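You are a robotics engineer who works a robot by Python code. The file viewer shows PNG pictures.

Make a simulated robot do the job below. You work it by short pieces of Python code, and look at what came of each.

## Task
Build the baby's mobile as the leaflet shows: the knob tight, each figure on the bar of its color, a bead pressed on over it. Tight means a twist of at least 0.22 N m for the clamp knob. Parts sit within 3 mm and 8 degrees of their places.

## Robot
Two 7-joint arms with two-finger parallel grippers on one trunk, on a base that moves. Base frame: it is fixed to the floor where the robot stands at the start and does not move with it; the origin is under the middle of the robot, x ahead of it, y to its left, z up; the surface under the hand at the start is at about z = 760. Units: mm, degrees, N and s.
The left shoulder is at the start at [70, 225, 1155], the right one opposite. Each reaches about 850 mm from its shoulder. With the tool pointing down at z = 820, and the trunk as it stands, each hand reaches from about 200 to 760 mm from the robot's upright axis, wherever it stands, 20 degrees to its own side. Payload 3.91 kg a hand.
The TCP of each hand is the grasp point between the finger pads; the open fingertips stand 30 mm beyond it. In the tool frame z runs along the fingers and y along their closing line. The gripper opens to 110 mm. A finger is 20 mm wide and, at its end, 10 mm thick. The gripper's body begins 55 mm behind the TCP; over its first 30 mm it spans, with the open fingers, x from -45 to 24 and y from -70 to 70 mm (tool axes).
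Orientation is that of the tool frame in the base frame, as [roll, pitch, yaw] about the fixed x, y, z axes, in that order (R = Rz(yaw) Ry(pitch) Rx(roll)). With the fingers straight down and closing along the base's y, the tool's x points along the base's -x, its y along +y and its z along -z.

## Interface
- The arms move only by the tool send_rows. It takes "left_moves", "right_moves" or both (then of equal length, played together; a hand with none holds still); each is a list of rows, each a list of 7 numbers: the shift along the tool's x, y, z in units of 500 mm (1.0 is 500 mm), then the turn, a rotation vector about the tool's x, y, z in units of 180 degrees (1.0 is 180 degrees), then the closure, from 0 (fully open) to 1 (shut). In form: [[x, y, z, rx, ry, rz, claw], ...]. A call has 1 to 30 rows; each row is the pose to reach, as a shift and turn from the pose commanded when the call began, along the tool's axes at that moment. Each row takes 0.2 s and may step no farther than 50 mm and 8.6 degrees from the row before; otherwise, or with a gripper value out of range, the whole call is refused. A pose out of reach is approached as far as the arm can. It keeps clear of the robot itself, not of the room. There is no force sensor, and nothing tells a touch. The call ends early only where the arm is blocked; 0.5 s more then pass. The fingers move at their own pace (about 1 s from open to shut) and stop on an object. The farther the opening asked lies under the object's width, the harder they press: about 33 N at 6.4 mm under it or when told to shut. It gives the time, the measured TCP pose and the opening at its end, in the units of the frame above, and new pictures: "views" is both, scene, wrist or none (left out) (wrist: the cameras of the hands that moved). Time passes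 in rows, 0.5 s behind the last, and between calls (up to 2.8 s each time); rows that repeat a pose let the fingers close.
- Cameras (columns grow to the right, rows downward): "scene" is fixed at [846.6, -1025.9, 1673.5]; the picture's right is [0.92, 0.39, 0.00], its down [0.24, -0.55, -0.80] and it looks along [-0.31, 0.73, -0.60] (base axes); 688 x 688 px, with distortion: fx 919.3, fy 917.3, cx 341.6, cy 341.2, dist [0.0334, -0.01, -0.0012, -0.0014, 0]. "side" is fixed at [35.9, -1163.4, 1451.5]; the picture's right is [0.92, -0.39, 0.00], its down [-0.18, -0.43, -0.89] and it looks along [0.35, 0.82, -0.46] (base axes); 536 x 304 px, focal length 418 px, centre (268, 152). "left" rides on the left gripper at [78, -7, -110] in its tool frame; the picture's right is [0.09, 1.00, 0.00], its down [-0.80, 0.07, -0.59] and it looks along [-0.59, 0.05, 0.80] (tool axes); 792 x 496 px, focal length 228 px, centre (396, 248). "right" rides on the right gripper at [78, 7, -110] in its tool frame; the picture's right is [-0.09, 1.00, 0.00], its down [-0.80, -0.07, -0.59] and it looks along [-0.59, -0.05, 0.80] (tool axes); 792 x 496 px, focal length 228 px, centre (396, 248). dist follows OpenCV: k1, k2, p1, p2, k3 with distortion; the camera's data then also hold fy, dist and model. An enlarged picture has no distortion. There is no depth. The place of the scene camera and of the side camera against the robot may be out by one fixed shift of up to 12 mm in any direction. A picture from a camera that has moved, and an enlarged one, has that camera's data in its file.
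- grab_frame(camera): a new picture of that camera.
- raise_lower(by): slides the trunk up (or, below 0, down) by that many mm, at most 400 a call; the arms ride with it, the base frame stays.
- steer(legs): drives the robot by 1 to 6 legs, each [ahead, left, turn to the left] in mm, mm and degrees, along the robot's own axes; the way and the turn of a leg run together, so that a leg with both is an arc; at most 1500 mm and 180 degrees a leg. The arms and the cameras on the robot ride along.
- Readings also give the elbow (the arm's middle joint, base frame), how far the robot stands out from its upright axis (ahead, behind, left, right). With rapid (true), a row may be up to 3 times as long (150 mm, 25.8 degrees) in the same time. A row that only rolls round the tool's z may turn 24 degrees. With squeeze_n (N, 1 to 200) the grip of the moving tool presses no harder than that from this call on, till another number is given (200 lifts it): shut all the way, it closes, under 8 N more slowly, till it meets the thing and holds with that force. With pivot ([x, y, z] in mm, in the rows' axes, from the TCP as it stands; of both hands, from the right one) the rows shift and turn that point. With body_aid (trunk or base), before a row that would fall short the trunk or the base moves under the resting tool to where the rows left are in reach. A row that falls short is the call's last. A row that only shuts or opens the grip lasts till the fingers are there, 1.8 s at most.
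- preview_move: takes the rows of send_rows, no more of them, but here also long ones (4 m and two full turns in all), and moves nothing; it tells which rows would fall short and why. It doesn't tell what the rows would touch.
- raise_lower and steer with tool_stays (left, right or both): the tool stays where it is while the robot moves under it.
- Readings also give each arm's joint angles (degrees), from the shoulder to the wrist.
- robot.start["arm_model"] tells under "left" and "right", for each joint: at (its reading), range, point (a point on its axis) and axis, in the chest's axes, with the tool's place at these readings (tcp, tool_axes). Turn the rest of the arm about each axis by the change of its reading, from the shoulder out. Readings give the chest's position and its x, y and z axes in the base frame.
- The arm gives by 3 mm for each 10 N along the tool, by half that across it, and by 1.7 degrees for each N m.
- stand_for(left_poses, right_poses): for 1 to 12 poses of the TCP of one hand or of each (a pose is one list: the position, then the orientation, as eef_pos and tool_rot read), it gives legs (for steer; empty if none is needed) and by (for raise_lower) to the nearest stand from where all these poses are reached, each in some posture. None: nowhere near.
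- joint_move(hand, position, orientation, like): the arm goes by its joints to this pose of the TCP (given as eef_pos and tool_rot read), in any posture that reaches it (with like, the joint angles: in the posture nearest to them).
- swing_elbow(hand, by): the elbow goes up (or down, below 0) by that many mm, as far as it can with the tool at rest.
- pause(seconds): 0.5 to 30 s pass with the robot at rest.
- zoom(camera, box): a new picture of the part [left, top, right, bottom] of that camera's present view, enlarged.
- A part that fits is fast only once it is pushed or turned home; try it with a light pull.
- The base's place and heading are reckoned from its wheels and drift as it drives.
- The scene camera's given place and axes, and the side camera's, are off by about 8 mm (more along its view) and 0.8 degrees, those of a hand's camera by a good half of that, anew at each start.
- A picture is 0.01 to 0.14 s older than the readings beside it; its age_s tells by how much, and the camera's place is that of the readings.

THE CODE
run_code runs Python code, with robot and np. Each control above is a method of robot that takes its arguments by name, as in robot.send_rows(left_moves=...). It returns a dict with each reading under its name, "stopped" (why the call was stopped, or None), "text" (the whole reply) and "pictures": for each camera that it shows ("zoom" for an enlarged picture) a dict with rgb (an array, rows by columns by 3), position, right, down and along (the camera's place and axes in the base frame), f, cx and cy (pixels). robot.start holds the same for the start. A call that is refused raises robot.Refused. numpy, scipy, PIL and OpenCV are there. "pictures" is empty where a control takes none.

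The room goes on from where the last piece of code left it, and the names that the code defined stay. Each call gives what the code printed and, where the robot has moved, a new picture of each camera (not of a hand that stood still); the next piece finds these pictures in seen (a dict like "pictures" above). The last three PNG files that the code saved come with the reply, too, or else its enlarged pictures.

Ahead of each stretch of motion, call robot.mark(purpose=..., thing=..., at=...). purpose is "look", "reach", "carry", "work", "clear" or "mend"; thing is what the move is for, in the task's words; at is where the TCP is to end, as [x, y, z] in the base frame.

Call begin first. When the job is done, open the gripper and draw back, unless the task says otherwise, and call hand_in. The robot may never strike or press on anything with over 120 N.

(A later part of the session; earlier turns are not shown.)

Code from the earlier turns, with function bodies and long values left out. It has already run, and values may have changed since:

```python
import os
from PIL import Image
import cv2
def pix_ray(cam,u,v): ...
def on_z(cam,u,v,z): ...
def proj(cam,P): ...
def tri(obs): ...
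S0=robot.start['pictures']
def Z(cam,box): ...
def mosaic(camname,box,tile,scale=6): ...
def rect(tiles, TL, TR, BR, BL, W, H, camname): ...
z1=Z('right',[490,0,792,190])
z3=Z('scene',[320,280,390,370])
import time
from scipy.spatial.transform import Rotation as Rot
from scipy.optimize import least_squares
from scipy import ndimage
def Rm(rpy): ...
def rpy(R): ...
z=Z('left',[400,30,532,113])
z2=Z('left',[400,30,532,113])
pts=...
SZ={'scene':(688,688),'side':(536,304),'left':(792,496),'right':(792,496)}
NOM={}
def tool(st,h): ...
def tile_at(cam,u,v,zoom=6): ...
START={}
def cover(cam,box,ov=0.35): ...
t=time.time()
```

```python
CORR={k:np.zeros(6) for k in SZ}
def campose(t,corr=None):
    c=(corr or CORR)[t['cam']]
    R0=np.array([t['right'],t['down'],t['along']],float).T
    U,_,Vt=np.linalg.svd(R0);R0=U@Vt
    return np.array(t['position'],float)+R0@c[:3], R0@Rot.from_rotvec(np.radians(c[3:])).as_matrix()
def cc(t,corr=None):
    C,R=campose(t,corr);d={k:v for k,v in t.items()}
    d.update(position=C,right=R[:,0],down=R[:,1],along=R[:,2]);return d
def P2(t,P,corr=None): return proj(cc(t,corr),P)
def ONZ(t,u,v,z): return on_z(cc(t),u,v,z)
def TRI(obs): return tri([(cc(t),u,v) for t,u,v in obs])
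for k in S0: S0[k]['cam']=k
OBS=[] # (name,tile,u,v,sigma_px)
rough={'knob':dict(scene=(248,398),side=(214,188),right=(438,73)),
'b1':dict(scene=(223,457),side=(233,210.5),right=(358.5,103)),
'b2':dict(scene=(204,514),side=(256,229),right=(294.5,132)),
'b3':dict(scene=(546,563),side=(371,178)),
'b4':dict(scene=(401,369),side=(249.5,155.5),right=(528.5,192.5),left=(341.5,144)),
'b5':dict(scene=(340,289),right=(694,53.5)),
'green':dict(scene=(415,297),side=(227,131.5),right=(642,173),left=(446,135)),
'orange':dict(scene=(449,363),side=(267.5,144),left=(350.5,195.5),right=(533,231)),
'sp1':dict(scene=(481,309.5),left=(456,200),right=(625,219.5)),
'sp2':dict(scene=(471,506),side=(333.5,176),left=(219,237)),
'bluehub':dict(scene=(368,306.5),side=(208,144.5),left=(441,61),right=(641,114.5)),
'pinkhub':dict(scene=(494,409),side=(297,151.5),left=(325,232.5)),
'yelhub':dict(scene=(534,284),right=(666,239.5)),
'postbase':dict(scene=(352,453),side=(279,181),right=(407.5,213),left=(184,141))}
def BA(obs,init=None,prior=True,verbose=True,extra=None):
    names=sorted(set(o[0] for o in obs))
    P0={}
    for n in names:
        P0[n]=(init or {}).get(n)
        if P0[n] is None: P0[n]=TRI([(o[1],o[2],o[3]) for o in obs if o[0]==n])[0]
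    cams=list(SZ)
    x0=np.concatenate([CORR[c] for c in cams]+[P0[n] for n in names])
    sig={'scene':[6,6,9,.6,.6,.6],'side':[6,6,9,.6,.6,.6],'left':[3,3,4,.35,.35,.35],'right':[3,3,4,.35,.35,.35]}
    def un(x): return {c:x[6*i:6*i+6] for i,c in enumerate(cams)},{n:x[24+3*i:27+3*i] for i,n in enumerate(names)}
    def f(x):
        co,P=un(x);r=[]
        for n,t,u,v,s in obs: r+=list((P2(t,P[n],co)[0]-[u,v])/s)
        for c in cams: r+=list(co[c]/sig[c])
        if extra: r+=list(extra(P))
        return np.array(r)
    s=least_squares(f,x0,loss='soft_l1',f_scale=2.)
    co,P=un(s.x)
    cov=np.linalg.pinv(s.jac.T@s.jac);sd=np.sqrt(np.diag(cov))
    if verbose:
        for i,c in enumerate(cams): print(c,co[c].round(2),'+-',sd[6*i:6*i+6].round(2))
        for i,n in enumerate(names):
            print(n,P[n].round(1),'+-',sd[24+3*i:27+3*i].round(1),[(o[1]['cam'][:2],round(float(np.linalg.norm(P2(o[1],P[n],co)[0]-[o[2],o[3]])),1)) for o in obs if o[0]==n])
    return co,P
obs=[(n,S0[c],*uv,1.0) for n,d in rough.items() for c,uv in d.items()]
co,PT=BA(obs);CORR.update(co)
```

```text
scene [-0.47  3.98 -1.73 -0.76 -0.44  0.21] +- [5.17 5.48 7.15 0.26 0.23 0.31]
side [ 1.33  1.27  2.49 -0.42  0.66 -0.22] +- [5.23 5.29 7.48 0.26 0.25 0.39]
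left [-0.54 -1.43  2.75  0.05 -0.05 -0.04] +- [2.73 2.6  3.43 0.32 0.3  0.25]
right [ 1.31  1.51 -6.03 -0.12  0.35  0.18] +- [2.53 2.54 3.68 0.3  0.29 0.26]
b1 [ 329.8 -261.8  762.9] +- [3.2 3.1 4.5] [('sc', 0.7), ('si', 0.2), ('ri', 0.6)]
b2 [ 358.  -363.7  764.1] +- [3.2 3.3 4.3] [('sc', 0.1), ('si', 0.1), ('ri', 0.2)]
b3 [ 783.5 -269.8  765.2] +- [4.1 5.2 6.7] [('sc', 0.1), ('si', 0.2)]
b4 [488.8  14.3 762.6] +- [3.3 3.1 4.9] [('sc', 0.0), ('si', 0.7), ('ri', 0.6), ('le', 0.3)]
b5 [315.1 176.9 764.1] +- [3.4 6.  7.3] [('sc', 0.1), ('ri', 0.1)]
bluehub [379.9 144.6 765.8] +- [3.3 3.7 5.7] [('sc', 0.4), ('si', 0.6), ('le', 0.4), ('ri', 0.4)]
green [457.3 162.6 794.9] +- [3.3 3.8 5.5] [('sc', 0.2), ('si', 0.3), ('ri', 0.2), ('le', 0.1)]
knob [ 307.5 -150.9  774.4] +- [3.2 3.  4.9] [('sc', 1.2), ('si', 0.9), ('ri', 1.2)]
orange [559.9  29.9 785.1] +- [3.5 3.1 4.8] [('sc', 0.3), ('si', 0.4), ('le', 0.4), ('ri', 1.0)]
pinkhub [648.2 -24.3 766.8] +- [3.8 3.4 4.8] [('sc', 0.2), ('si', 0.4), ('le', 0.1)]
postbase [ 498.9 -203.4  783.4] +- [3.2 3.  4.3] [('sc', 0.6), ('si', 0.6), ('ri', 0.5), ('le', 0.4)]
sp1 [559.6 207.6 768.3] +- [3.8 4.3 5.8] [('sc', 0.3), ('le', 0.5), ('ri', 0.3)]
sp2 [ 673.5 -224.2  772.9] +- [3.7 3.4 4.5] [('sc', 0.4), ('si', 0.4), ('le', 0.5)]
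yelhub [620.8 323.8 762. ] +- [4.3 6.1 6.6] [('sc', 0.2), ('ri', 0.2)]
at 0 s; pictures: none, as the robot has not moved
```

```python
def best_tile(tiles,P):
    best=None
    for t in tiles:
        if (np.array(P)-t['position'])@np.array(t['along'])<5: continue
        u,v=P2(t,P)[0];H,W=t['rgb'].shape[:2];m=min(u,v,W-u,H-v)
        if best is None or m>best[0]: best=(m,t)
    return best[1] if best and best[0]>0 else None
def samp(t,uv):
    if 'fl' not in t: t['fl']=None
    im=t['rgb']
    u=(uv[...,0]-0.5).astype(np.float32);v=(uv[...,1]-0.5).astype(np.float32)
    sh=u.shape
    return cv2.remap(np.ascontiguousarray(im),u.reshape(-1,sh[-1]),v.reshape(-1,sh[-1]),cv2.INTER_LINEAR,borderMode=cv2.BORDER_REPLICATE).reshape(sh+(3,)).astype(float)
def circ(c,r,n=72,a0=0,a1=360,ax=None):
    a=np.radians(np.linspace(a0,a1,n,endpoint=(a1-a0<360)))
    e1,e2=(np.array([1.,0,0]),np.array([0,1.,0])) if ax is None else ax
    return np.array(c)+r*(np.outer(np.cos(a),e1)+np.outer(np.sin(a),e2))
def sph(t,c,r,n=72,a0=0,a1=360):
    C,R=campose(t);d=np.array(c)-C;L=np.linalg.norm(d);d/=L
    e1=R[:,0]-d*(R[:,0]@d);e1/=np.linalg.norm(e1);e2=np.cross(e1,d) # e2 = up in picture
    return circ(np.array(c)-d*r*r/L,r*np.sqrt(1-(r/L)**2),n,a0,a1,(e1,e2))
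def normals(uv):
    tg=np.gradient(uv,axis=0);tg/=np.linalg.norm(tg,axis=1,keepdims=True)+1e-9
    return np.stack([tg[:,1],-tg[:,0]],-1)
def edges(t,uv,nr,w,chroma=False,sm=1.0):
    s=np.arange(-w,w+.01,0.5)
    tg=np.stack([-nr[:,1],nr[:,0]],-1)
    I=sum(samp(t,uv[:,None]+nr[:,None]*s[None,:,None]+k*tg[:,None]) for k in (-1,0,1))/3
    if chroma: I=300*(I+3)/(I.sum(-1,keepdims=True)+9)
    g=np.linalg.norm(ndimage.gaussian_filter1d(I,2*sm,axis=1,order=1,mode='nearest'),axis=-1)
    gw=g*np.exp(-0.5*(s/(w*1.2))**2)
    i=np.clip(gw.argmax(1),1,len(s)-2);k=np.arange(len(uv))
    a,b,c=g[k,i-1],g[k,i],g[k,i+1];off=np.clip(0.5*(a-c)/(a-2*b+c-1e-9),-1,1)
    e=uv+nr*(s[i]+0.5*off)[:,None]
    H,W=t['rgb'].shape[:2];ok=(uv[:,0]>2)&(uv[:,0]<W-2)&(uv[:,1]>2)&(uv[:,1]<H-2)
    return e,b*ok
def fit_curves(model,x0,ws=(10,5,3),chroma=False,prior=None):
    # model(x)-> list of (tile, 3D points) ; returns x, edge pts
    x=np.array(x0,float);x00=x.copy()
    for w in ws:
        data=[]
        for t,P in model(x):
            uv=P2(t,P);nr=normals(uv);e,g=edges(t,uv,nr,w,chroma);data.append((e,nr,np.clip(g/(np.median(g)+1e-6),0,1)))
        def f(x):
            r=[(((P2(t,P)-e)*nr).sum(1)*g) for (t,P),(e,nr,g) in zip(model(x),data)]
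            if prior is not None: r.append((x-x00)/np.array(prior))
            return np.concatenate(r)
        s=least_squares(f,x,loss='soft_l1',f_scale=w/5);s=least_squares(f,s.x,loss='cauchy',f_scale=max(w/6,.6));x=s.x
    return x,float(np.median(np.abs(s.fun))),data
def fit_circle(t,c,r,ws=(12,6,3),chroma=False,arc=(0,360),fixr=False):
    m=lambda x:[(t,circ([x[0],x[1],c[2]],x[2],72,*arc))]
    x,e,d=fit_curves(m,[c[0],c[1],r],ws,chroma,prior=[99,99,.001 if fixr else 99]);return np.array([x[0],x[1],c[2]]),x[2],e
def fit_sphere(t,c,r,ws=(12,6,3),chroma=False,arc=(0,360),fixr=False):
    m=lambda x:[(t,sph(t,[x[0],x[1],c[2]],x[2],72,*arc))]
    x,e,d=fit_curves(m,[c[0],c[1],r],ws,chroma,prior=[99,99,.001 if fixr else 99]);return np.array([x[0],x[1],c[2]]),x[2],e
def crop(t,P,half_mm,size=260,curves=(),pts=(),label='',grid=False,gain=1.):
    C,R=campose(t);dist=(np.array(P)-C)@R[:,2];u,v=P2(t,P)[0];hp=half_mm*t['f']/dist
    s=size/(2*hp)
    M=np.array([[s,0,(-(u-hp)+.5)*s-.5],[0,s,(-(v-hp)+.5)*s-.5]])
    im=cv2.warpAffine(np.ascontiguousarray(t['rgb']),M,(size,size),flags=cv2.INTER_CUBIC)
    if gain!=1: im=(255*(im/255.)**(1/gain)).astype(np.uint8)
    tf=lambda uv:((uv-[u-hp,v-hp])*s-.5)
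    for cv in curves:
        for q in tf(P2(t,cv)): cv2.circle(im,(int(q[0]*16),int(q[1]*16)),10,(0,255,0),-1,cv2.LINE_AA,4)
    for p in pts:
        q=tf(P2(t,p)[0]);cv2.drawMarker(im,(int(round(q[0])),int(round(q[1]))),(255,0,0),cv2.MARKER_CROSS,9,1)
    cv2.putText(im,label,(3,13),cv2.FONT_HERSHEY_SIMPLEX,.45,(255,255,0),1,cv2.LINE_AA)
    crop.last=(t,u-hp,v-hp,s)
    return im
def sheet(ims,cols,name):
    h,w=ims[0].shape[:2];rows=-(-len(ims)//cols);out=np.zeros((rows*h,cols*w,3),np.uint8)
    for i,im in enumerate(ims): out[i//cols*h:(i//cols+1)*h,i%cols*w:(i%cols+1)*w]=im
    Image.fromarray(out).save(name)
ims=[]
for n in ['b1','b2','b3','b4','b5','green','orange','sp1','sp2','bluehub','pinkhub','yelhub','knob','postbase']:
    for c in SZ:
        if c not in rough[n]: continue
        t=best_tile(START[c],PT[n])
        if t is not None: ims.append(crop(t,PT[n],25,220,pts=[PT[n]],label=n+' '+c))
sheet(ims,8,'s.png')
```

```text
at 0 s; pictures: s.png
```

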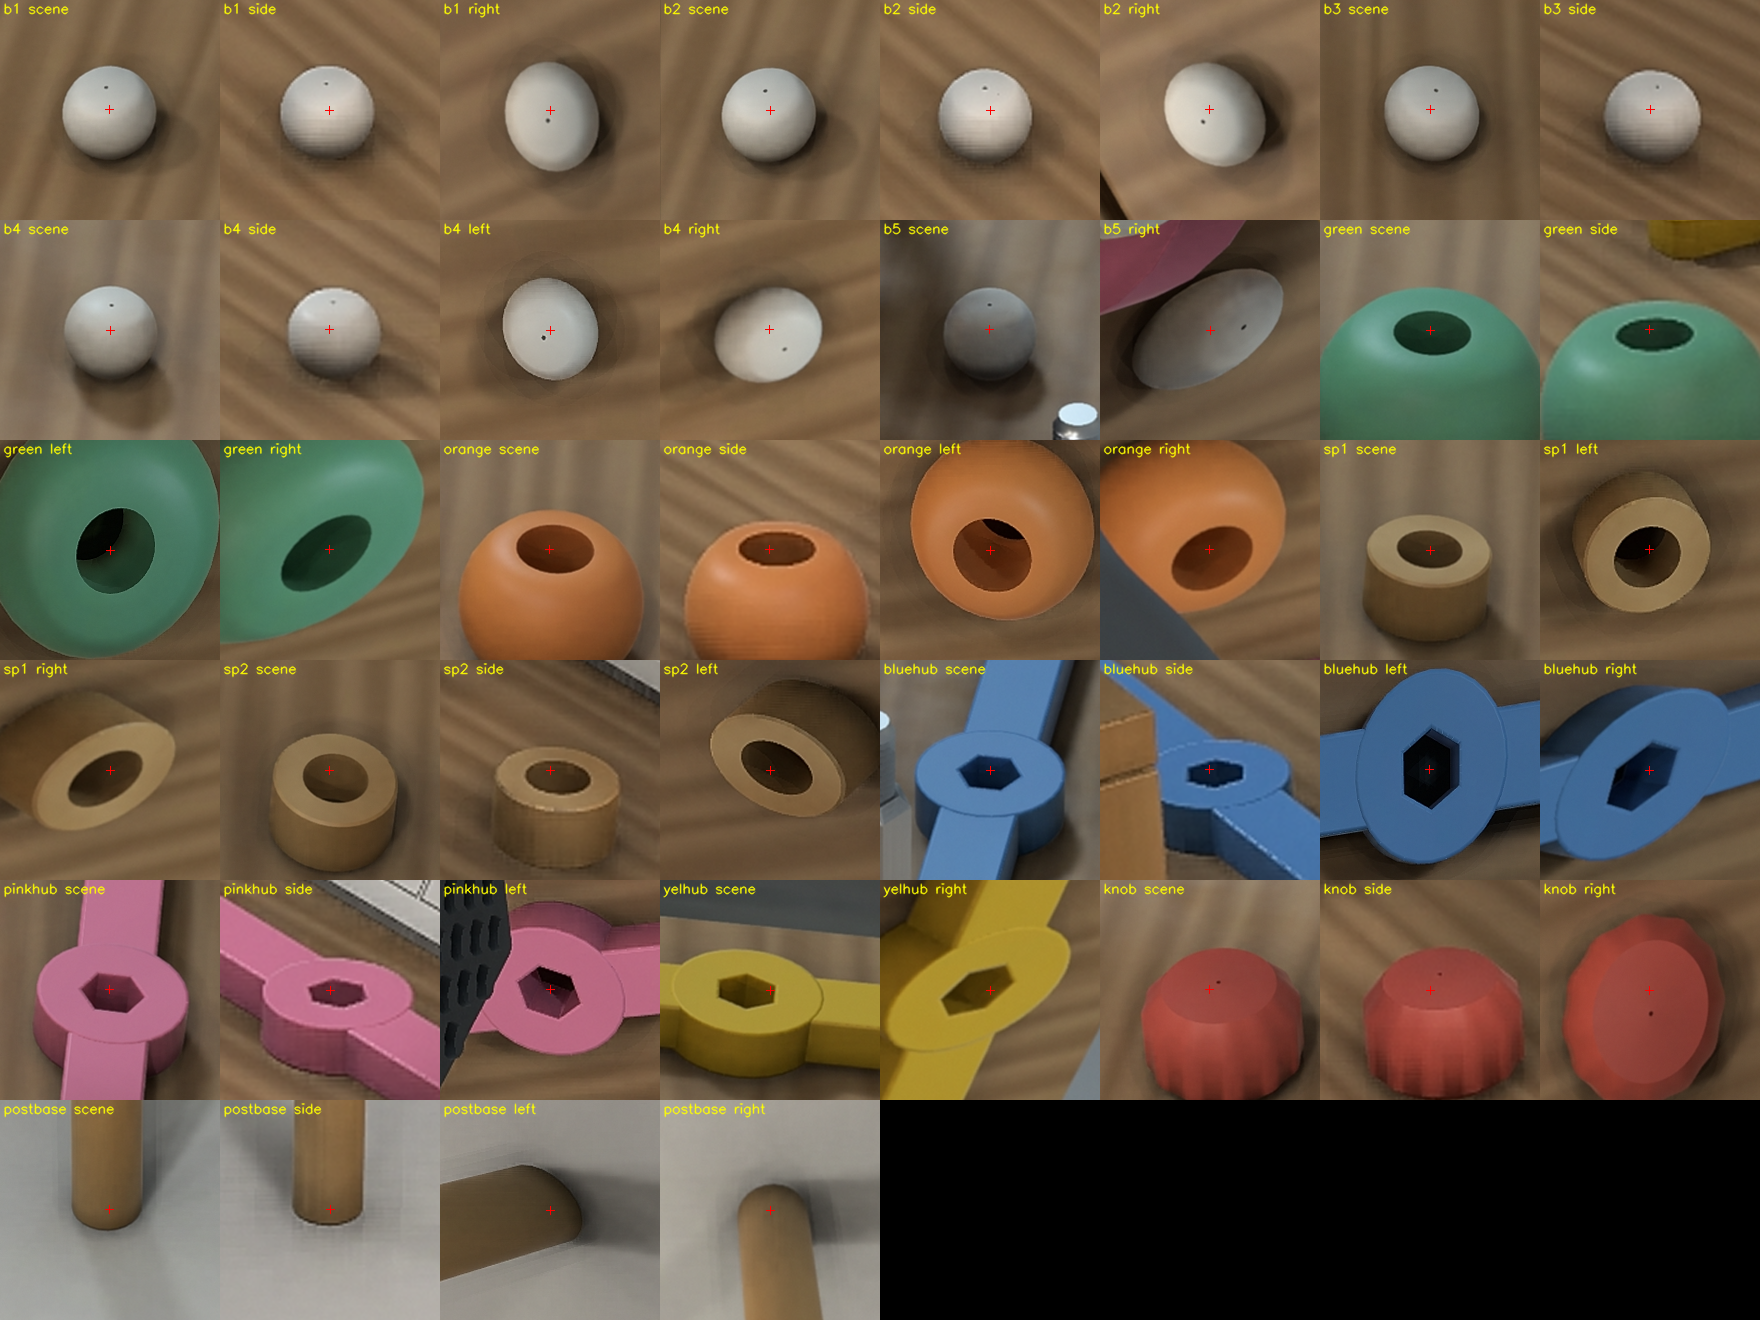

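```python
def dot(t,u,v,w=5):
    g=t['rgb'].astype(float).sum(-1)
    for it in range(2):
        x0,y0=int(u)-w-8,int(v)-w-8
        sub=g[max(y0,0):y0+2*w+17,max(x0,0):x0+2*w+17]
        if x0<0 or y0<0: return None
        d=ndimage.gaussian_filter(ndimage.median_filter(sub,11)-sub,0.8)
        m=np.zeros_like(d);m[8:-8,8:-8]=d[8:-8,8:-8]
        j,i=np.unravel_index(m.argmax(),m.shape)
        lab,_=ndimage.label(d>0.4*d[j,i]);mk=lab==lab[j,i]
        cy,cx=ndimage.center_of_mass(d*mk);u,v=x0+cx+.5,y0+cy+.5
        break
    return u,v
order=[]
for n in ['b1','b2','b3','b4','b5','green','orange','sp1','sp2','bluehub','pinkhub','yelhub','knob','postbase']:
    for c in SZ:
        if c in rough[n]: order.append((n,c))
picks=[(106,87),(326,83),(548,120),(766,91),(985,88),(1203,121),(1436,90),(1657,87),
(111,305),(333,302),(544,337),(785,349),(989,304),(1244,327),(1432,333),(1654,334),
(115,551),(326,553),(555,549),(777,549),(992,555),(1212,558),(1429,549),(1647,557),
(105,779),(335,778),(558,777),(777,767),(989,773),(1215,773),(1431,768),(1642,776),
(112,993),(336,993),(551,992),(747,991),(978,989),(1218,982),(1440,974),(1651,1014)]
OBS=[];ims=[]
for i,((n,c),pk) in enumerate(zip(order,picks)):
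    t=best_tile(START[c],PT[n]);crop(t,PT[n],25,220);_,u0,v0,s=crop.last
    u=u0+(pk[0]-i%8*220+.5)/s;v=v0+(pk[1]-i//8*220+.5)/s
    cur=[]
    if n[0]=='b' and n[1].isdigit() or n=='knob':
        u,v=dot(t,u,v,3);P=ONZ(t,u,v,PT[n][2]+8)
    elif 'hub' in n:
        P=ONZ(t,u,v,PT[n][2])
    else:
        P,r,e=fit_circle(t,ONZ(t,u,v,PT[n][2]),8.7 if n in('green','orange') else 7.5,ws=(5,3,2));u,v=P2(t,P)[0];cur=[circ(P,r,24)];print(n,c,round(r,2),round(e,2))
    OBS.append((n,t,u,v,0.5 if 'hub' not in n else 1.))
    ims.append(crop(t,P,18,200,curves=cur,pts=[P],label=n+' '+c))
sheet(ims,8,'s.png')
co,PT=BA(OBS);CORR.update(co)
```

```text
green scene 8.75 0.04
green side 8.59 0.04
green left 8.84 0.04
green right 8.69 0.05
orange scene 8.76 0.03
orange side 8.65 0.04
orange left 8.84 0.05
orange right 8.72 0.05
sp1 scene 7.35 0.04
sp1 left 7.47 0.04
sp1 right 7.32 0.09
sp2 scene 7.38 0.03
sp2 side 7.3 0.04
sp2 left 7.34 0.06
scene [-2.01  3.01 -1.24 -0.73 -0.39  0.24] +- [3.8  4.05 6.22 0.19 0.17 0.21]
side [ 4.12  3.23  4.96 -0.26  0.51 -0.22] +- [3.7  3.92 6.1  0.18 0.18 0.21]
left [ 0.15 -1.08  3.11  0.09 -0.23 -0.21] +- [2.46 2.31 3.43 0.23 0.22 0.18]
right [ 0.76  1.34 -8.28 -0.06  0.33  0.33] +- [2.09 2.09 3.11 0.21 0.19 0.17]
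b1 [ 329.3 -261.6  772.1] +- [2.9 2.5 3.5] [('sc', 0.1), ('si', 0.2), ('ri', 0.0)]
b2 [ 357.1 -363.4  772.3] +- [3.  2.7 3.4] [('sc', 0.1), ('si', 0.1), ('ri', 0.0)]
b3 [ 783.1 -269.   773.2] +- [3.7 3.  3.8] [('sc', 0.0), ('si', 0.1)]
b4 [488.8  14.  772.2] +- [3.1 2.6 3.7] [('sc', 0.1), ('si', 0.1), ('le', 0.0), ('ri', 0.1)]
b5 [314.2 179.1 771.4] +- [3.2 3.1 4.1] [('sc', 0.1), ('ri', 0.0)]
bluehub [380.  143.7 767.6] +- [3.2 2.9 4. ] [('sc', 0.4), ('si', 0.3), ('le', 0.2), ('ri', 0.2)]
green [457.6 163.  795.9] +- [3.2 2.9 3.9] [('sc', 0.1), ('si', 0.0), ('le', 0.1), ('ri', 0.1)]
knob [ 310.1 -151.2  780. ] +- [2.9 2.4 3.6] [('sc', 0.1), ('si', 0.1), ('ri', 0.1)]
orange [560.7  30.1 787.4] +- [3.2 2.7 3.7] [('sc', 0.0), ('si', 0.1), ('le', 0.0), ('ri', 0.0)]
pinkhub [648.5 -24.5 768.1] +- [3.4 2.7 3.8] [('sc', 0.4), ('si', 0.2), ('le', 0.4)]
sp1 [559.9 205.3 772. ] +- [3.4 3.1 4.1] [('sc', 0.1), ('le', 0.1), ('ri', 0.1)]
sp2 [ 674.3 -224.3  772.8] +- [3.4 2.7 3.7] [('sc', 0.0), ('si', 0.1), ('le', 0.1)]
yelhub [617.  315.8 767.4] +- [3.7 3.6 4.3] [('sc', 0.1), ('ri', 0.1)]
at 0 s; pictures: s.png
```

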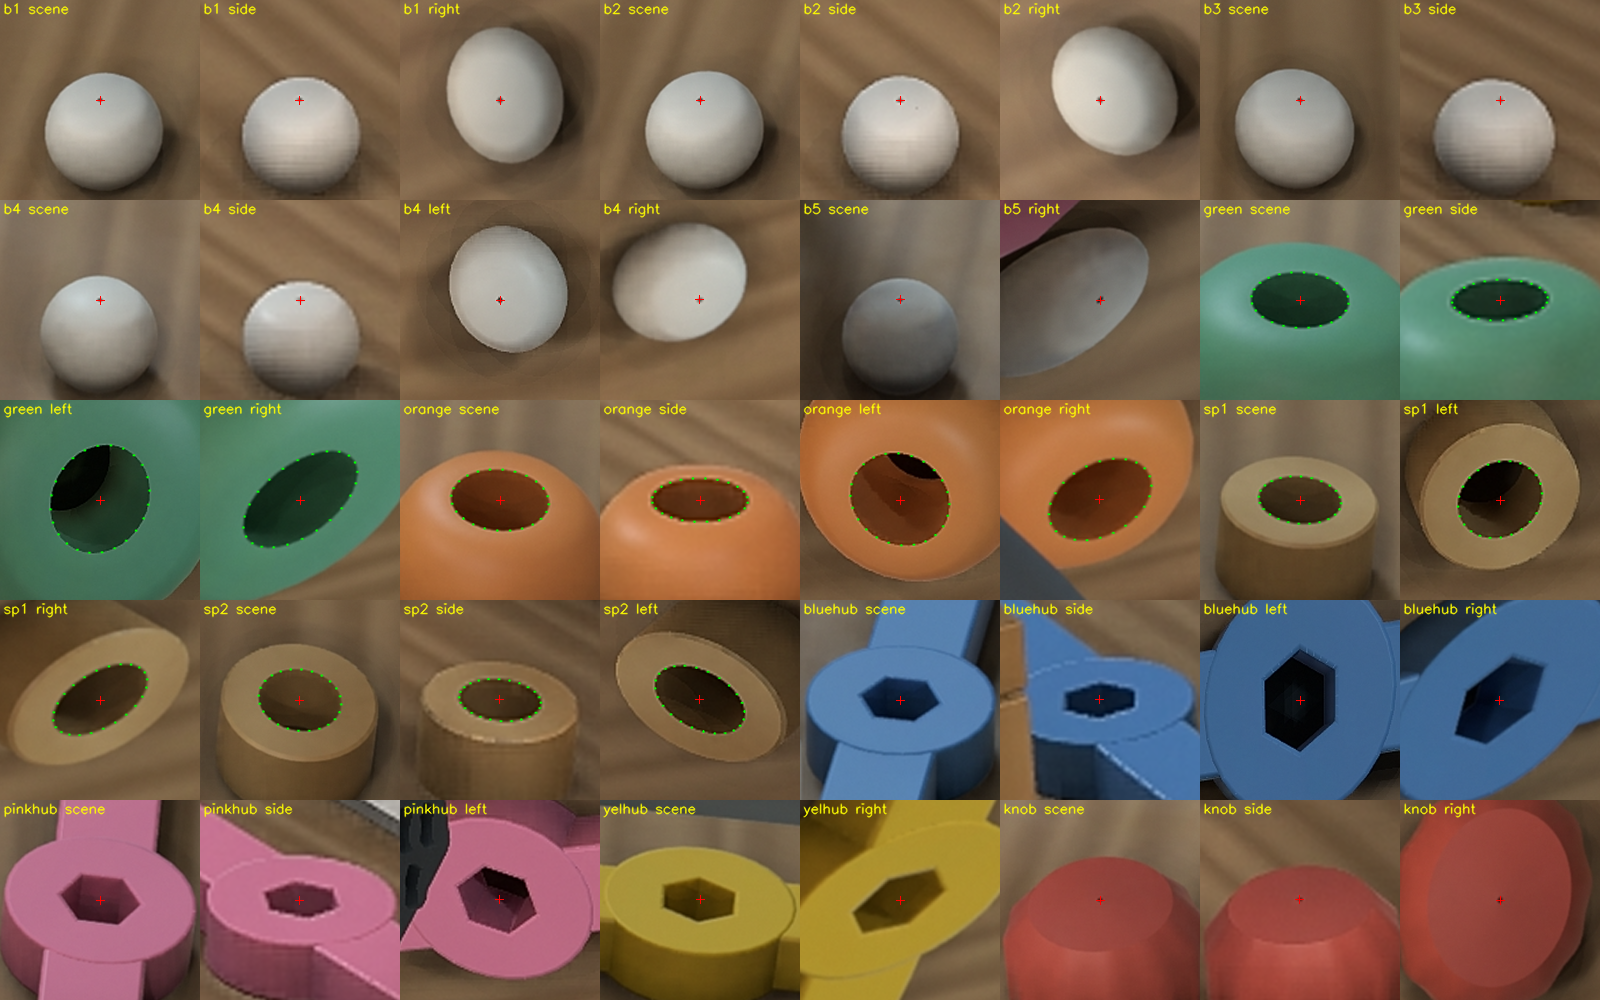

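```python
def finger_wire(st,h,op=None):
    p,R=tool(st,h);op=op or st[h+'_opening'];out=[]
    for s in(-1,1):
        y0=s*op/2;y1=s*(op/2+10)
        c=np.array([[-10,y0,30],[10,y0,30],[10,y1,30],[-10,y1,30],[-10,y0,30]])
        L=[np.linspace(c[i],c[i+1],6) for i in range(4)]+[np.linspace(c[i],c[i]-[0,0,30],7) for i in range(4)]
        out.append(np.concatenate(L)@R.T+p)
    return out
ims=[]
FT=[]
for h in('left','right'):
    p,R=tool(robot.start,h)
    for s in(-1,1):
        P=p+R@[0,s*58,20]
        for c in(h,'scene','side'):
            u,v=P2(S0[c],P)[0];t=tile_at(c,u,v,4 if c==h else 6);FT.append((h,s,t))
            ims.append(crop(t,P,24,430,curves=finger_wire(robot.start,h),label=f'{h} {s} {c}',gain=1.5))
sheet(ims,3,'s.png')
```

```text
at 0 s; pictures: s.png
```

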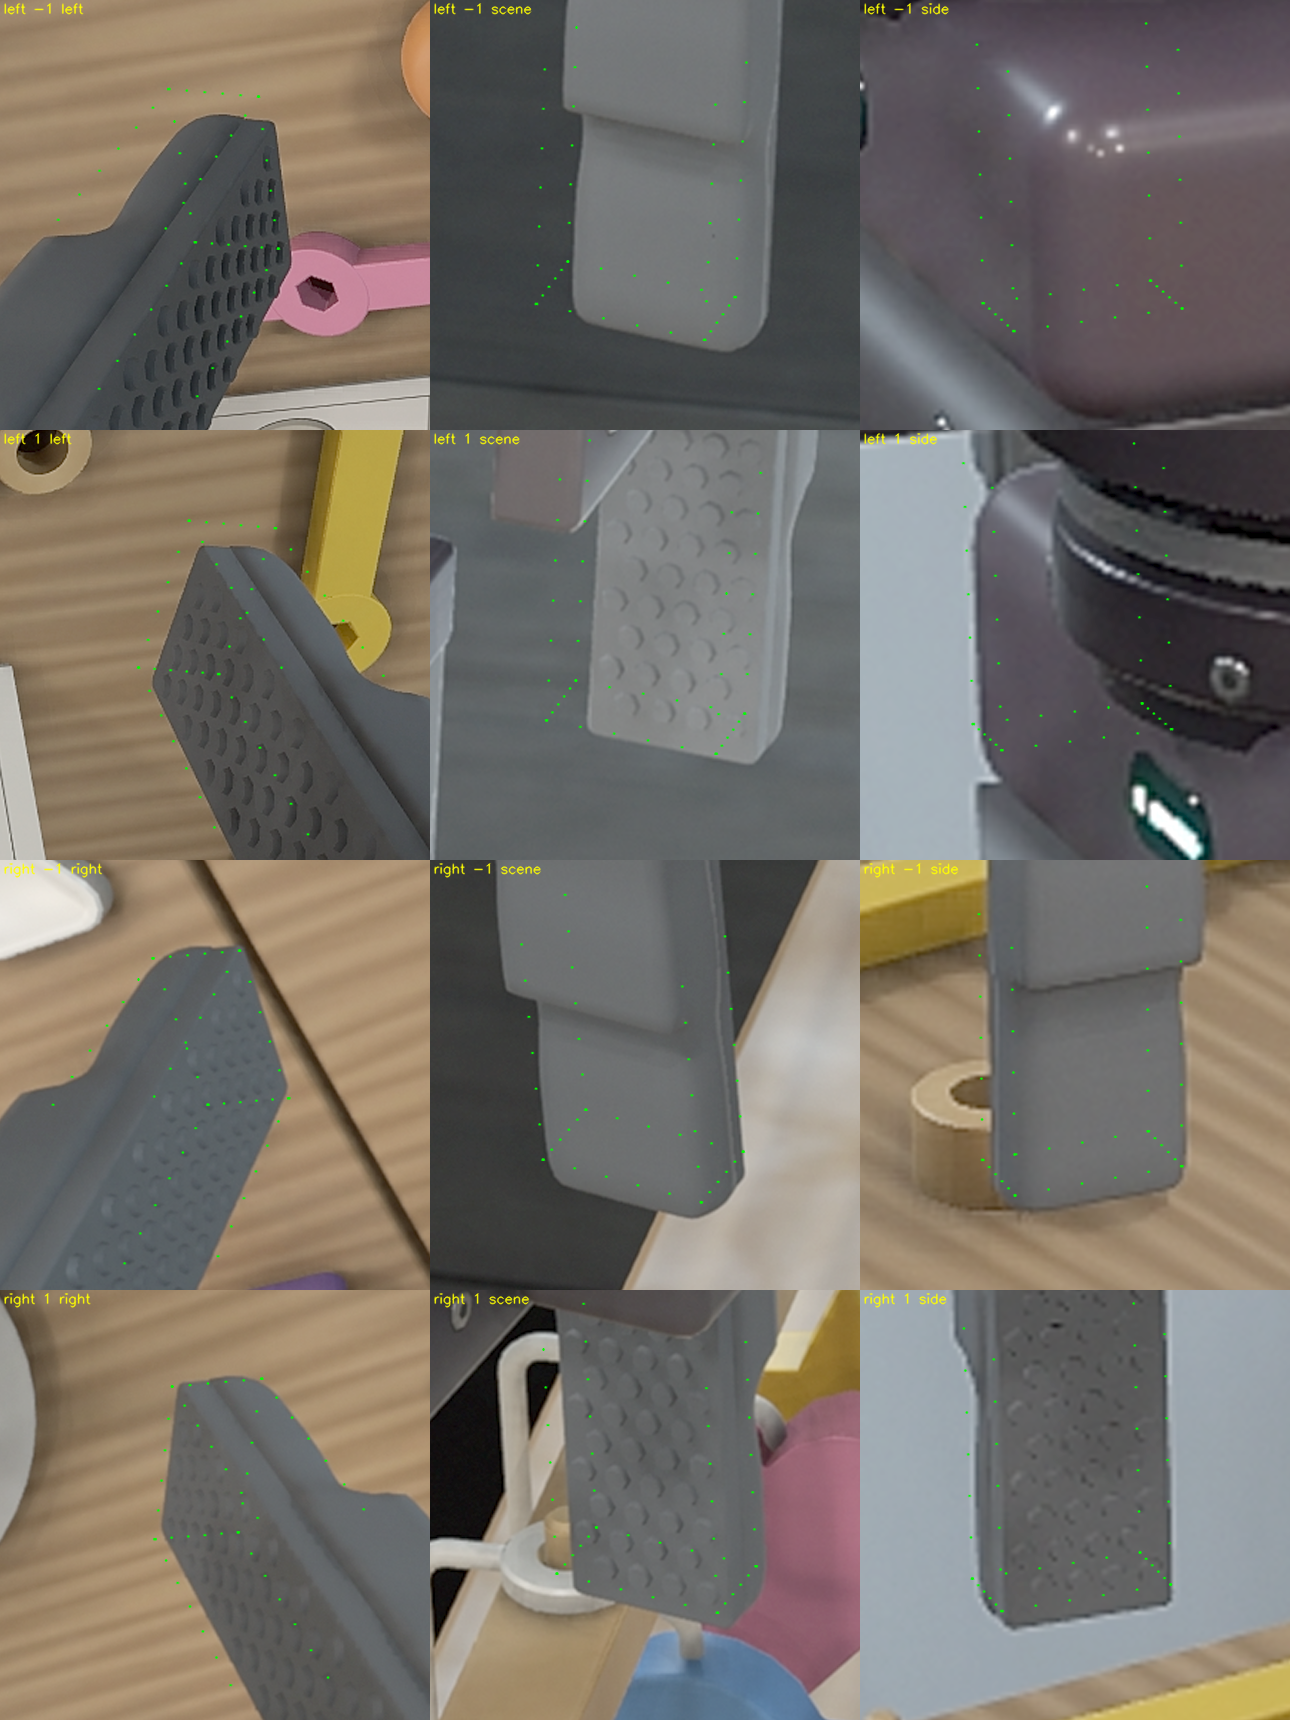

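```python
fp={0:[(10,(274,122)),(-10,(291,268))],3:[(10,(202,546)),(-10,(153,682))],4:[(10,(587,731)),(-10,(756,765))],
6:[(10,(241,947)),(-10,(287,1090))],9:[(10,(179,1383)),(-10,(162,1527))],10:[(10,(574,1592)),(-10,(729,1628))],11:[(10,(1012,1629)),(-10,(1172,1604))]}
TOBS=[] # (tile,u,v,sig,p,R,sx,sy,op)
for i,L in fp.items():
    h,s,t=FT[i];p,R=tool(robot.start,h);crop(t,p+R@[0,s*58,20],24,430);_,u0,v0,sc=crop.last
    for x,pk in L:
        u=u0+(pk[0]-i%3*430+.5)/sc;v=v0+(pk[1]-i//3*430+.5)/sc
        dist=(p-t['position'])@t['along']
        TOBS.append((t,u,v,0.35*t['f']/dist,p,R,np.sign(x),s,robot.start[h+'_opening']))
PAD=np.array([10.,0.,30.])
def BA2(obs,tobs,init,levels=(),verbose=True,posesig=(0.3,0.04),show=None):
    names=sorted(set(o[0] for o in obs))
    names=[n for n in names if sum(o[0]==n for o in obs)>1]
    obs=[o for o in obs if o[0] in names]
    P0=np.array([init[n] if n in init else TRI([(o[1],o[2],o[3]) for o in obs if o[0]==n])[0] for n in names])
    cams=list(SZ);ni={n:i for i,n in enumerate(names)}
    key=lambda t:(t['cam'],)+tuple(np.round(t['position'],1))
    poses=sorted(set(key(o[1]) for o in obs if o[1]['cam'] in('left','right')));pi={k:i for i,k in enumerate(poses)}
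    def prep(ts,uvs):
        Cs=np.array([t['position'] for t in ts],float);Rs=[]
        for t in ts:
            R0=np.array([t['right'],t['down'],t['along']],float).T;U,_,Vt=np.linalg.svd(R0);Rs.append(U@Vt)
        return Cs,np.array(Rs),np.array([cams.index(t['cam']) for t in ts]),np.array([[(u-t['cx'])/t['f'],(v-t['cy'])/t.get('fy',t['f'])] for t,(u,v) in zip(ts,uvs)]),np.array([t['f'] for t in ts])
    A=prep([o[1] for o in obs],[o[2:4] for o in obs]);As=np.array([o[4] for o in obs]);Ai=np.array([ni[o[0]] for o in obs]);Ap=np.array([pi.get(key(o[1]),len(poses)) for o in obs])
    B=prep([o[0] for o in tobs],[o[1:3] for o in tobs]);Bs=np.array([o[3] for o in tobs])
    sig=np.array([[6,6,9,.6,.6,.6],[6,6,9,.6,.6,.6],[3,3,4,.35,.35,.35],[3,3,4,.35,.35,.35]]);ps=np.array([posesig[0]]*3+[posesig[1]]*3)
    n0=27;n1=n0+3*len(names)
    x0=np.concatenate([CORR[c] for c in cams]+[PAD,P0.ravel(),np.zeros(6*len(poses))])
    def res(D,P,co):
        Cs,Rs,ci,xy,f=D;q=np.einsum('nji,nj->ni',Rs,P-Cs)-co[:,:3]
        q=Rot.from_rotvec(np.radians(co[:,3:])).inv().apply(q);return (q[:,:2]/q[:,2:]-xy)*f[:,None]
    def parts(x):
        co=x[:24].reshape(4,6);pad=x[24:27];P=x[n0:n1].reshape(-1,3);dp=np.vstack([x[n1:].reshape(-1,6),np.zeros(6)])
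        ra=res(A,P[Ai],co[A[2]]+dp[Ap])
        TP=np.array([o[4]+o[5]@[o[6]*pad[0],o[7]*(o[8]/2+pad[1]),pad[2]] for o in tobs])
        return co,pad,P,dp,ra,res(B,TP,co[B[2]])
    def f(x):
        co,pad,P,dp,ra,rb=parts(x)
        r=[(ra/As[:,None]).ravel(),(rb/Bs[:,None]).ravel(),(co/sig).ravel(),(pad-[10,0,30])/[.4,.4,.6],(dp[:-1]/ps).ravel()]
        for L in levels:
            z=np.array([P[ni[n],2] for n in L if n in ni]);r.append((z-z.mean())/0.15)
        return np.concatenate(r)
    s=least_squares(f,x0,loss='soft_l1',f_scale=2.,x_scale='jac')
    co,pad,P,dp,ra,rb=parts(s.x);sd=np.sqrt(np.diag(np.linalg.pinv(s.jac.T@s.jac)))
    BA2.dp={k:dp[i] for k,i in pi.items()}
    if verbose:
        for i,c in enumerate(cams): print(c,co[i].round(2),'+-',sd[6*i:6*i+6].round(2))
        print('pad',pad.round(2),'tool res/sig',np.round(np.linalg.norm(rb,axis=1)/Bs,1))
        print('pose dev rms',np.sqrt((dp[:-1]**2).mean(0)).round(3))
        for i,n in enumerate(names):
            if show is None or n in show: print(n,P[i].round(1),'+-',sd[n0+3*i:n0+3*i+3].round(1),' '.join(o[1]['cam'][:2]+'%.1f'%np.linalg.norm(ra[j]) for j,o in enumerate(obs) if o[0]==n))
    return {c:co[i] for i,c in enumerate(cams)},{n:P[i] for i,n in enumerate(names)},pad
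LEV=[['b1','b2','b3','b4','b5','b6'],['sp1','sp2'],['bluehub','pinkhub','yelhub']]
co,P,PAD=BA2(OBS,TOBS,PT,LEV);CORR.update(co);PT.update(P)
```

```text
scene [ 0.77  3.54  9.98 -0.58 -0.62  0.19] +- [1.72 1.3  2.02 0.06 0.08 0.05]
side [ 8.07  0.16 14.43 -0.26  0.23 -0.17] +- [1.39 1.17 2.07 0.05 0.06 0.06]
left [-1.9  -3.19  0.55  0.08 -0.14 -0.33] +- [0.41 0.56 0.68 0.12 0.11 0.08]
right [-0.14  2.63 -9.01  0.12  0.51  0.2 ] +- [0.31 0.5  0.7  0.09 0.07 0.07]
pad [ 9.65  0.7  30.01] tool res/sig [0.8 1.5 0.2 0.7 0.5 1.  0.4 0.4 0.3 1.2 0.7 0.4 0.5 0.9]
pose dev rms [0.195 0.163 0.075 0.009 0.014 0.01 ]
b1 [ 328.5 -261.1  777.1] +- [0.3 0.4 0.7] sc0.0 si0.1 ri0.0
b2 [ 356.4 -361.7  777.2] +- [0.4 0.5 0.7] sc0.1 si0.2 ri0.1
b3 [ 777.6 -266.8  777.2] +- [0.8 0.6 0.7] sc0.1 si0.2
b4 [485.3  12.4 777.1] +- [0.3 0.3 0.7] sc0.1 si0.0 le0.3 ri0.3
b5 [311.9 175.1 777.1] +- [0.4 0.6 0.7] sc0.0 ri0.0
bluehub [377.2 140.5 773. ] +- [0.4 0.5 0.8] sc0.4 si0.3 le0.7 ri0.6
green [454.  159.7 801. ] +- [0.3 0.5 0.8] sc0.1 si0.1 le0.1 ri0.1
knob [ 309.1 -151.8  785.2] +- [0.3 0.4 0.8] sc0.0 si0.2 ri0.1
orange [556.4  28.5 792.1] +- [0.3 0.4 0.8] sc0.1 si0.1 le0.2 ri0.2
pinkhub [643.5 -25.3 772.9] +- [0.5 0.5 0.8] sc0.6 si0.1 le0.6
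sp1 [554.9 201.8 777.2] +- [0.4 0.6 0.8] sc0.1 le0.0 ri0.1
sp2 [ 669.8 -223.1  777.3] +- [0.6 0.5 0.8] sc0.1 si0.2 le0.1
yelhub [611.  311.3 772.9] +- [0.5 0.8 0.8] sc0.3 ri0.4
at 0 s; pictures: none, as the robot has not moved
```

```python
P,e=TRI([(S0['scene'],352.3,299.7),(S0['side'],280,107)]);print(P,e)
ts=best_tile(START['scene'],P-[0,0,30]);td=best_tile(START['side'],P-[0,0,30])
ims=[crop(best_tile(START[c],P-[0,0,dz]),P-[0,0,dz],16,500,label=c,gain=1.2) for dz in (10,80) for c in ('scene','side')]
sheet(ims,2,'s.png')
Ptop0=P
```

```text
[ 492.97362653 -194.3485487  1028.01194468] [6.2, 6.2]
at 0 s; pictures: s.png
```

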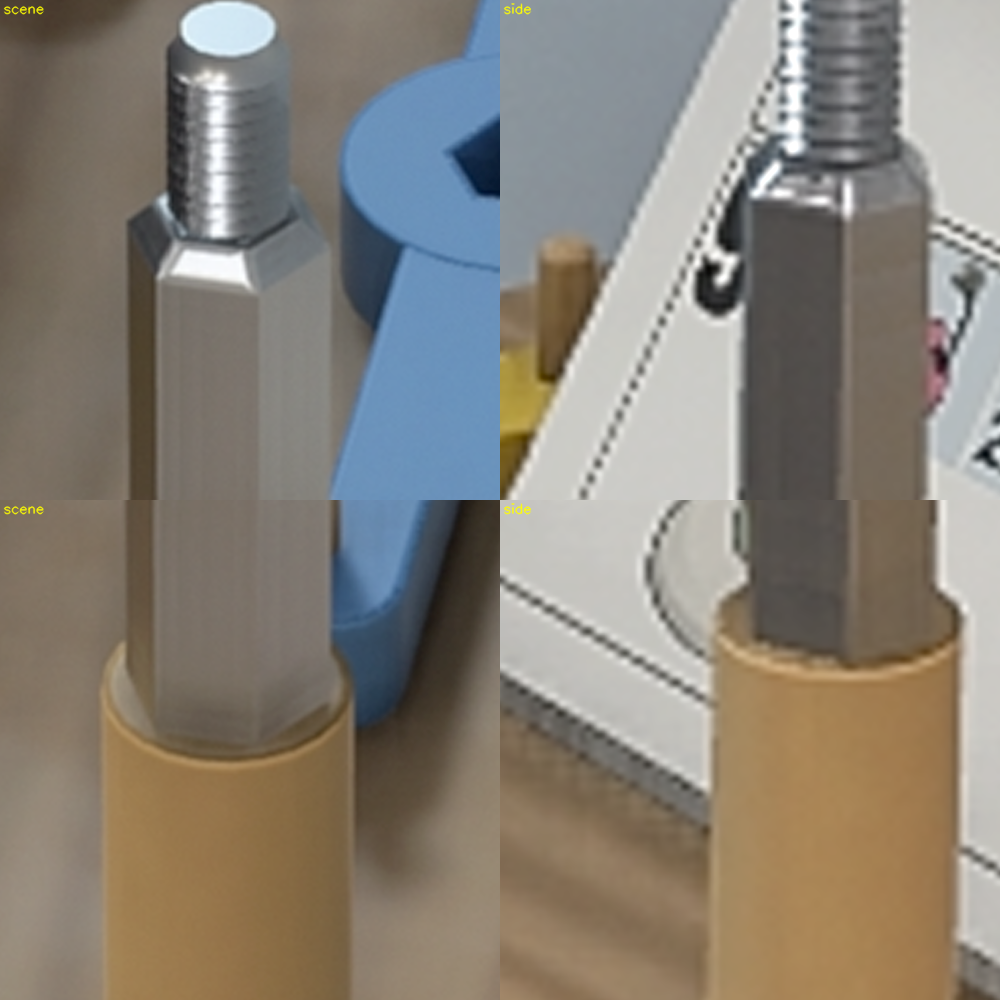

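```python
def cpick(t,P,half,size,x,y):
    crop(t,P,half,size);_,u0,v0,s=crop.last;return u0+(x+.5)/s,v0+(y+.5)/s
def cyl_sides(t,c,r,z0,z1,n=20):
    C,R=campose(t);d=np.array(c[:2])-C[:2];L=np.linalg.norm(d);d/=L;e=np.array([-d[1],d[0]])
    out=[]
    for s in(-1,1):
        q=np.array(c[:2])-d*r*r/L+s*e*r*np.sqrt(1-(r/L)**2)
        out.append(np.stack([np.full(n,q[0]),np.full(n,q[1]),np.linspace(z0,z1,n)],-1))
    return out
P=Ptop0
t1=best_tile(START['scene'],P-[0,0,80]);t2=best_tile(START['side'],P-[0,0,80])
Psh,e=TRI([(t1,*cpick(t1,P-[0,0,80],16,500,228,195)),(t2,*cpick(t2,P-[0,0,80],16,500,338,127))]);print('shoulder',Psh,e)
t1=best_tile(START['scene'],P-[0,0,10])
uv=cpick(t1,P-[0,0,10],16,500,229,28)
for z in range(1020,1040,2): print(z,ONZ(t1,*uv,z).round(1))
```

```text
shoulder [ 495.14694246 -202.93321499  959.69219627] [0.2, 0.2]
1020 [ 483.2 -174.8 1020. ]
1022 [ 484.3 -177.4 1022. ]
1024 [ 485.5 -180.  1024. ]
1026 [ 486.6 -182.6 1026. ]
1028 [ 487.7 -185.3 1028. ]
1030 [ 488.8 -187.9 1030. ]
1032 [ 489.9 -190.5 1032. ]
1034 [ 491.1 -193.1 1034. ]
1036 [ 492.2 -195.7 1036. ]
1038 [ 493.3 -198.4 1038. ]
at 0 s; pictures: none, as the robot has not moved
```

```python
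c0=np.array([495.1,-202.9])
def post_model(x):
    c=x[:2];out=[]
    for cam,zs in(('scene',[(795,840),(860,900),(910,950)]),('side',[(795,840),(860,900),(910,950)]),('left',[(795,830),(850,880),(900,925),(935,955)]),('right',[(795,840),(850,890)])):
        for z0,z1 in zs:
            t=best_tile(START[cam],[*c0,(z0+z1)/2])
            if t is None: continue
            out+=[(t,L) for L in cyl_sides(t,c,x[2],z0,z1)]
    return out
x,e,d=fit_curves(post_model,[*c0,8],ws=(8,4,2),chroma=False);print(x,e)
for (t,L),(ee,nr,g) in zip(post_model(x),d): print(t['cam'],L[0,2],round(float(np.median(((P2(t,L)-ee)*nr).sum(1))),2),end=' | ')
POST=x[:2].copy()
def hexpts(c,af,ang,z): 
    a=np.radians(ang+30+60*np.arange(6));return np.stack([c[0]+af/np.sqrt(3)*np.cos(a),c[1]+af/np.sqrt(3)*np.sin(a),np.full(6,z)],-1)
def hexwire(c,af,ang,z,n=6):
    h=hexpts(c,af,ang,z);return np.concatenate([np.linspace(h[i],h[(i+1)%6],n,endpoint=False) for i in range(6)])
# hexagon angle from profile of corner lines
for cam in('scene','side','left'):
    t=best_tile(START[cam],[*POST,985 if cam!='left' else 968]);C,R=campose(t);dv=POST-C[:2];az=np.degrees(np.arctan2(-dv[1],-dv[0]));ev=np.array([dv[1],-dv[0]])/np.linalg.norm(dv)
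    s=np.arange(-9,9,.05);zs=np.arange(975,1010,1.) if cam!='left' else np.arange(966,975,.5)
    Pq=np.array([[[*(POST+ev*a),z] for a in s] for z in zs]);I=samp(t,P2(t,Pq.reshape(-1,3)).reshape(len(zs),len(s),2)).mean(0)
    g=np.linalg.norm(ndimage.gaussian_filter1d(I,3,axis=0,order=1),axis=1)
    from scipy.signal import find_peaks
    pk,_=find_peaks(g,height=g.max()*.06,distance=12);print('\n',cam,'az',round(az,1),[(round(s[i],2),round(g[i],1)) for i in pk])
ims=[]
for cam in('scene','side','left'):
    for z in(1030,962,788):
        t=best_tile(START[cam],[*POST,z])
        if t is not None: ims.append(crop(t,[*POST,z],18,400,curves=[circ([*POST,959.7],8,24),circ([*POST,1041.5],3,16),circ([*POST,787],8,24),hexwire(POST,11.6,15,1024)],label=cam))
sheet(ims,3,'s.png')
```

```text
[ 494.72081806 -203.17199674    7.87613856] 0.3809126392326998
scene 795.0 0.73 | scene 795.0 1.34 | scene 860.0 1.21 | scene 860.0 1.03 | scene 910.0 1.2 | scene 910.0 1.17 | side 795.0 0.31 | side 795.0 0.56 | side 860.0 0.22 | side 860.0 0.17 | side 910.0 0.47 | side 910.0 0.29 | left 795.0 0.07 | left 795.0 -0.25 | left 850.0 0.46 | left 850.0 0.14 | left 900.0 1.51 | left 900.0 0.76 | left 935.0 1.73 | left 935.0 1.2 | right 795.0 -0.14 | right 795.0 0.04 | right 850.0 -0.16 | right 850.0 0.01 | 
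 scene az -66.8 [(np.float64(-5.95), np.float64(9.1)), (np.float64(-4.15), np.float64(7.7)), (np.float64(2.35), np.float64(2.2)), (np.float64(7.5), np.float64(3.3))]

 side az -115.1 [(np.float64(-8.7), np.float64(1.4)), (np.float64(-6.7), np.float64(1.3)), (np.float64(-5.8), np.float64(14.2)), (np.float64(0.65), np.float64(4.4)), (np.float64(1.35), np.float64(1.3)), (np.float64(6.2), np.float64(12.2)), (np.float64(6.9), np.float64(1.6))]

 left az 107.8 [(np.float64(-6.4), np.float64(7.2)), (np.float64(-4.0), np.float64(1.8)), (np.float64(-3.1), np.float64(0.5)), (np.float64(2.8), np.float64(2.6)), (np.float64(3.75), np.float64(0.6)), (np.float64(4.35), np.float64(0.7)), (np.float64(6.95), np.float64(1.4)), (np.float64(8.55), np.float64(1.2))]
at 0 s; pictures: s.png
```

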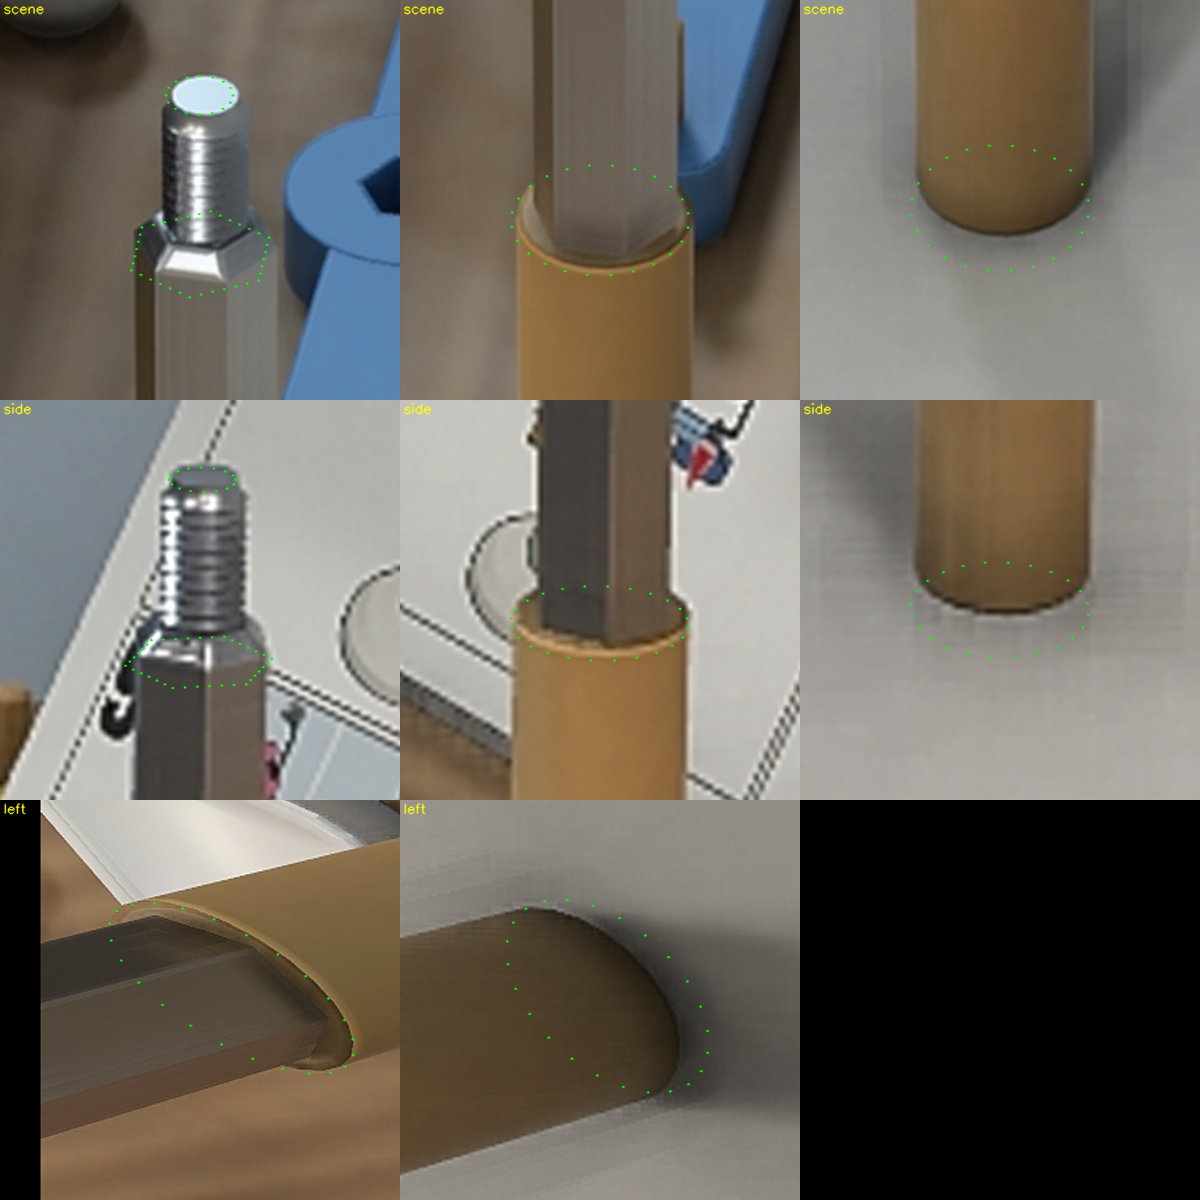

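```python
rough2={'bluepA':dict(left=(352.5,74.5),right=(563,142),side=(216.5+0,0)),}
ims=[];ITEMS=[]
def show(items,half=18,size=240,cols=7,name='s.png',tiles=None,gain=1.):
    global ITEMS
    ITEMS=[];ims=[]
    for n,c,P in items:
        t=best_tile((tiles or START)[c],P)
        if t is None: continue
        ims.append(crop(t,P,half,size,label=f'{len(ITEMS)} {n} {c}',pts=[P],gain=gain));ITEMS.append((n,c,t,crop.last[1:],size,cols))
    sheet(ims,cols,name)
def pick(i,x,y):
    n,c,t,(u0,v0,s),size,cols=ITEMS[i];return n,t,u0+(x-i%cols*size+.5)/s,v0+(y-i//cols*size+.5)/s
g={'blueA':ONZ(S0['left'],352.5,74.5,783),'blueB':ONZ(S0['left'],539,45.5,783),'yelA':ONZ(S0['scene'],464,272.5,783),'pinkB':ONZ(S0['scene'],500,356,783),'pinkA':ONZ(S0['scene'],490,456,783)}
g['yelB']=2*PT['yelhub']-g['yelA'];g['yelB'][2]=783
for k,v in g.items(): print(k,v.round(1))
show([(n,c,P) for n,P in g.items() for c in SZ],half=20)
```

```text
blueA [400.3  33.3 783. ]
blueB [353.9 248.7 783. ]
yelA [497.7 287.7 783. ]
pinkB [619.1  85.9 783. ]
pinkA [ 666.2 -129.6  783. ]
yelB [724.3 334.9 783. ]
at 0 s; pictures: s.png
```

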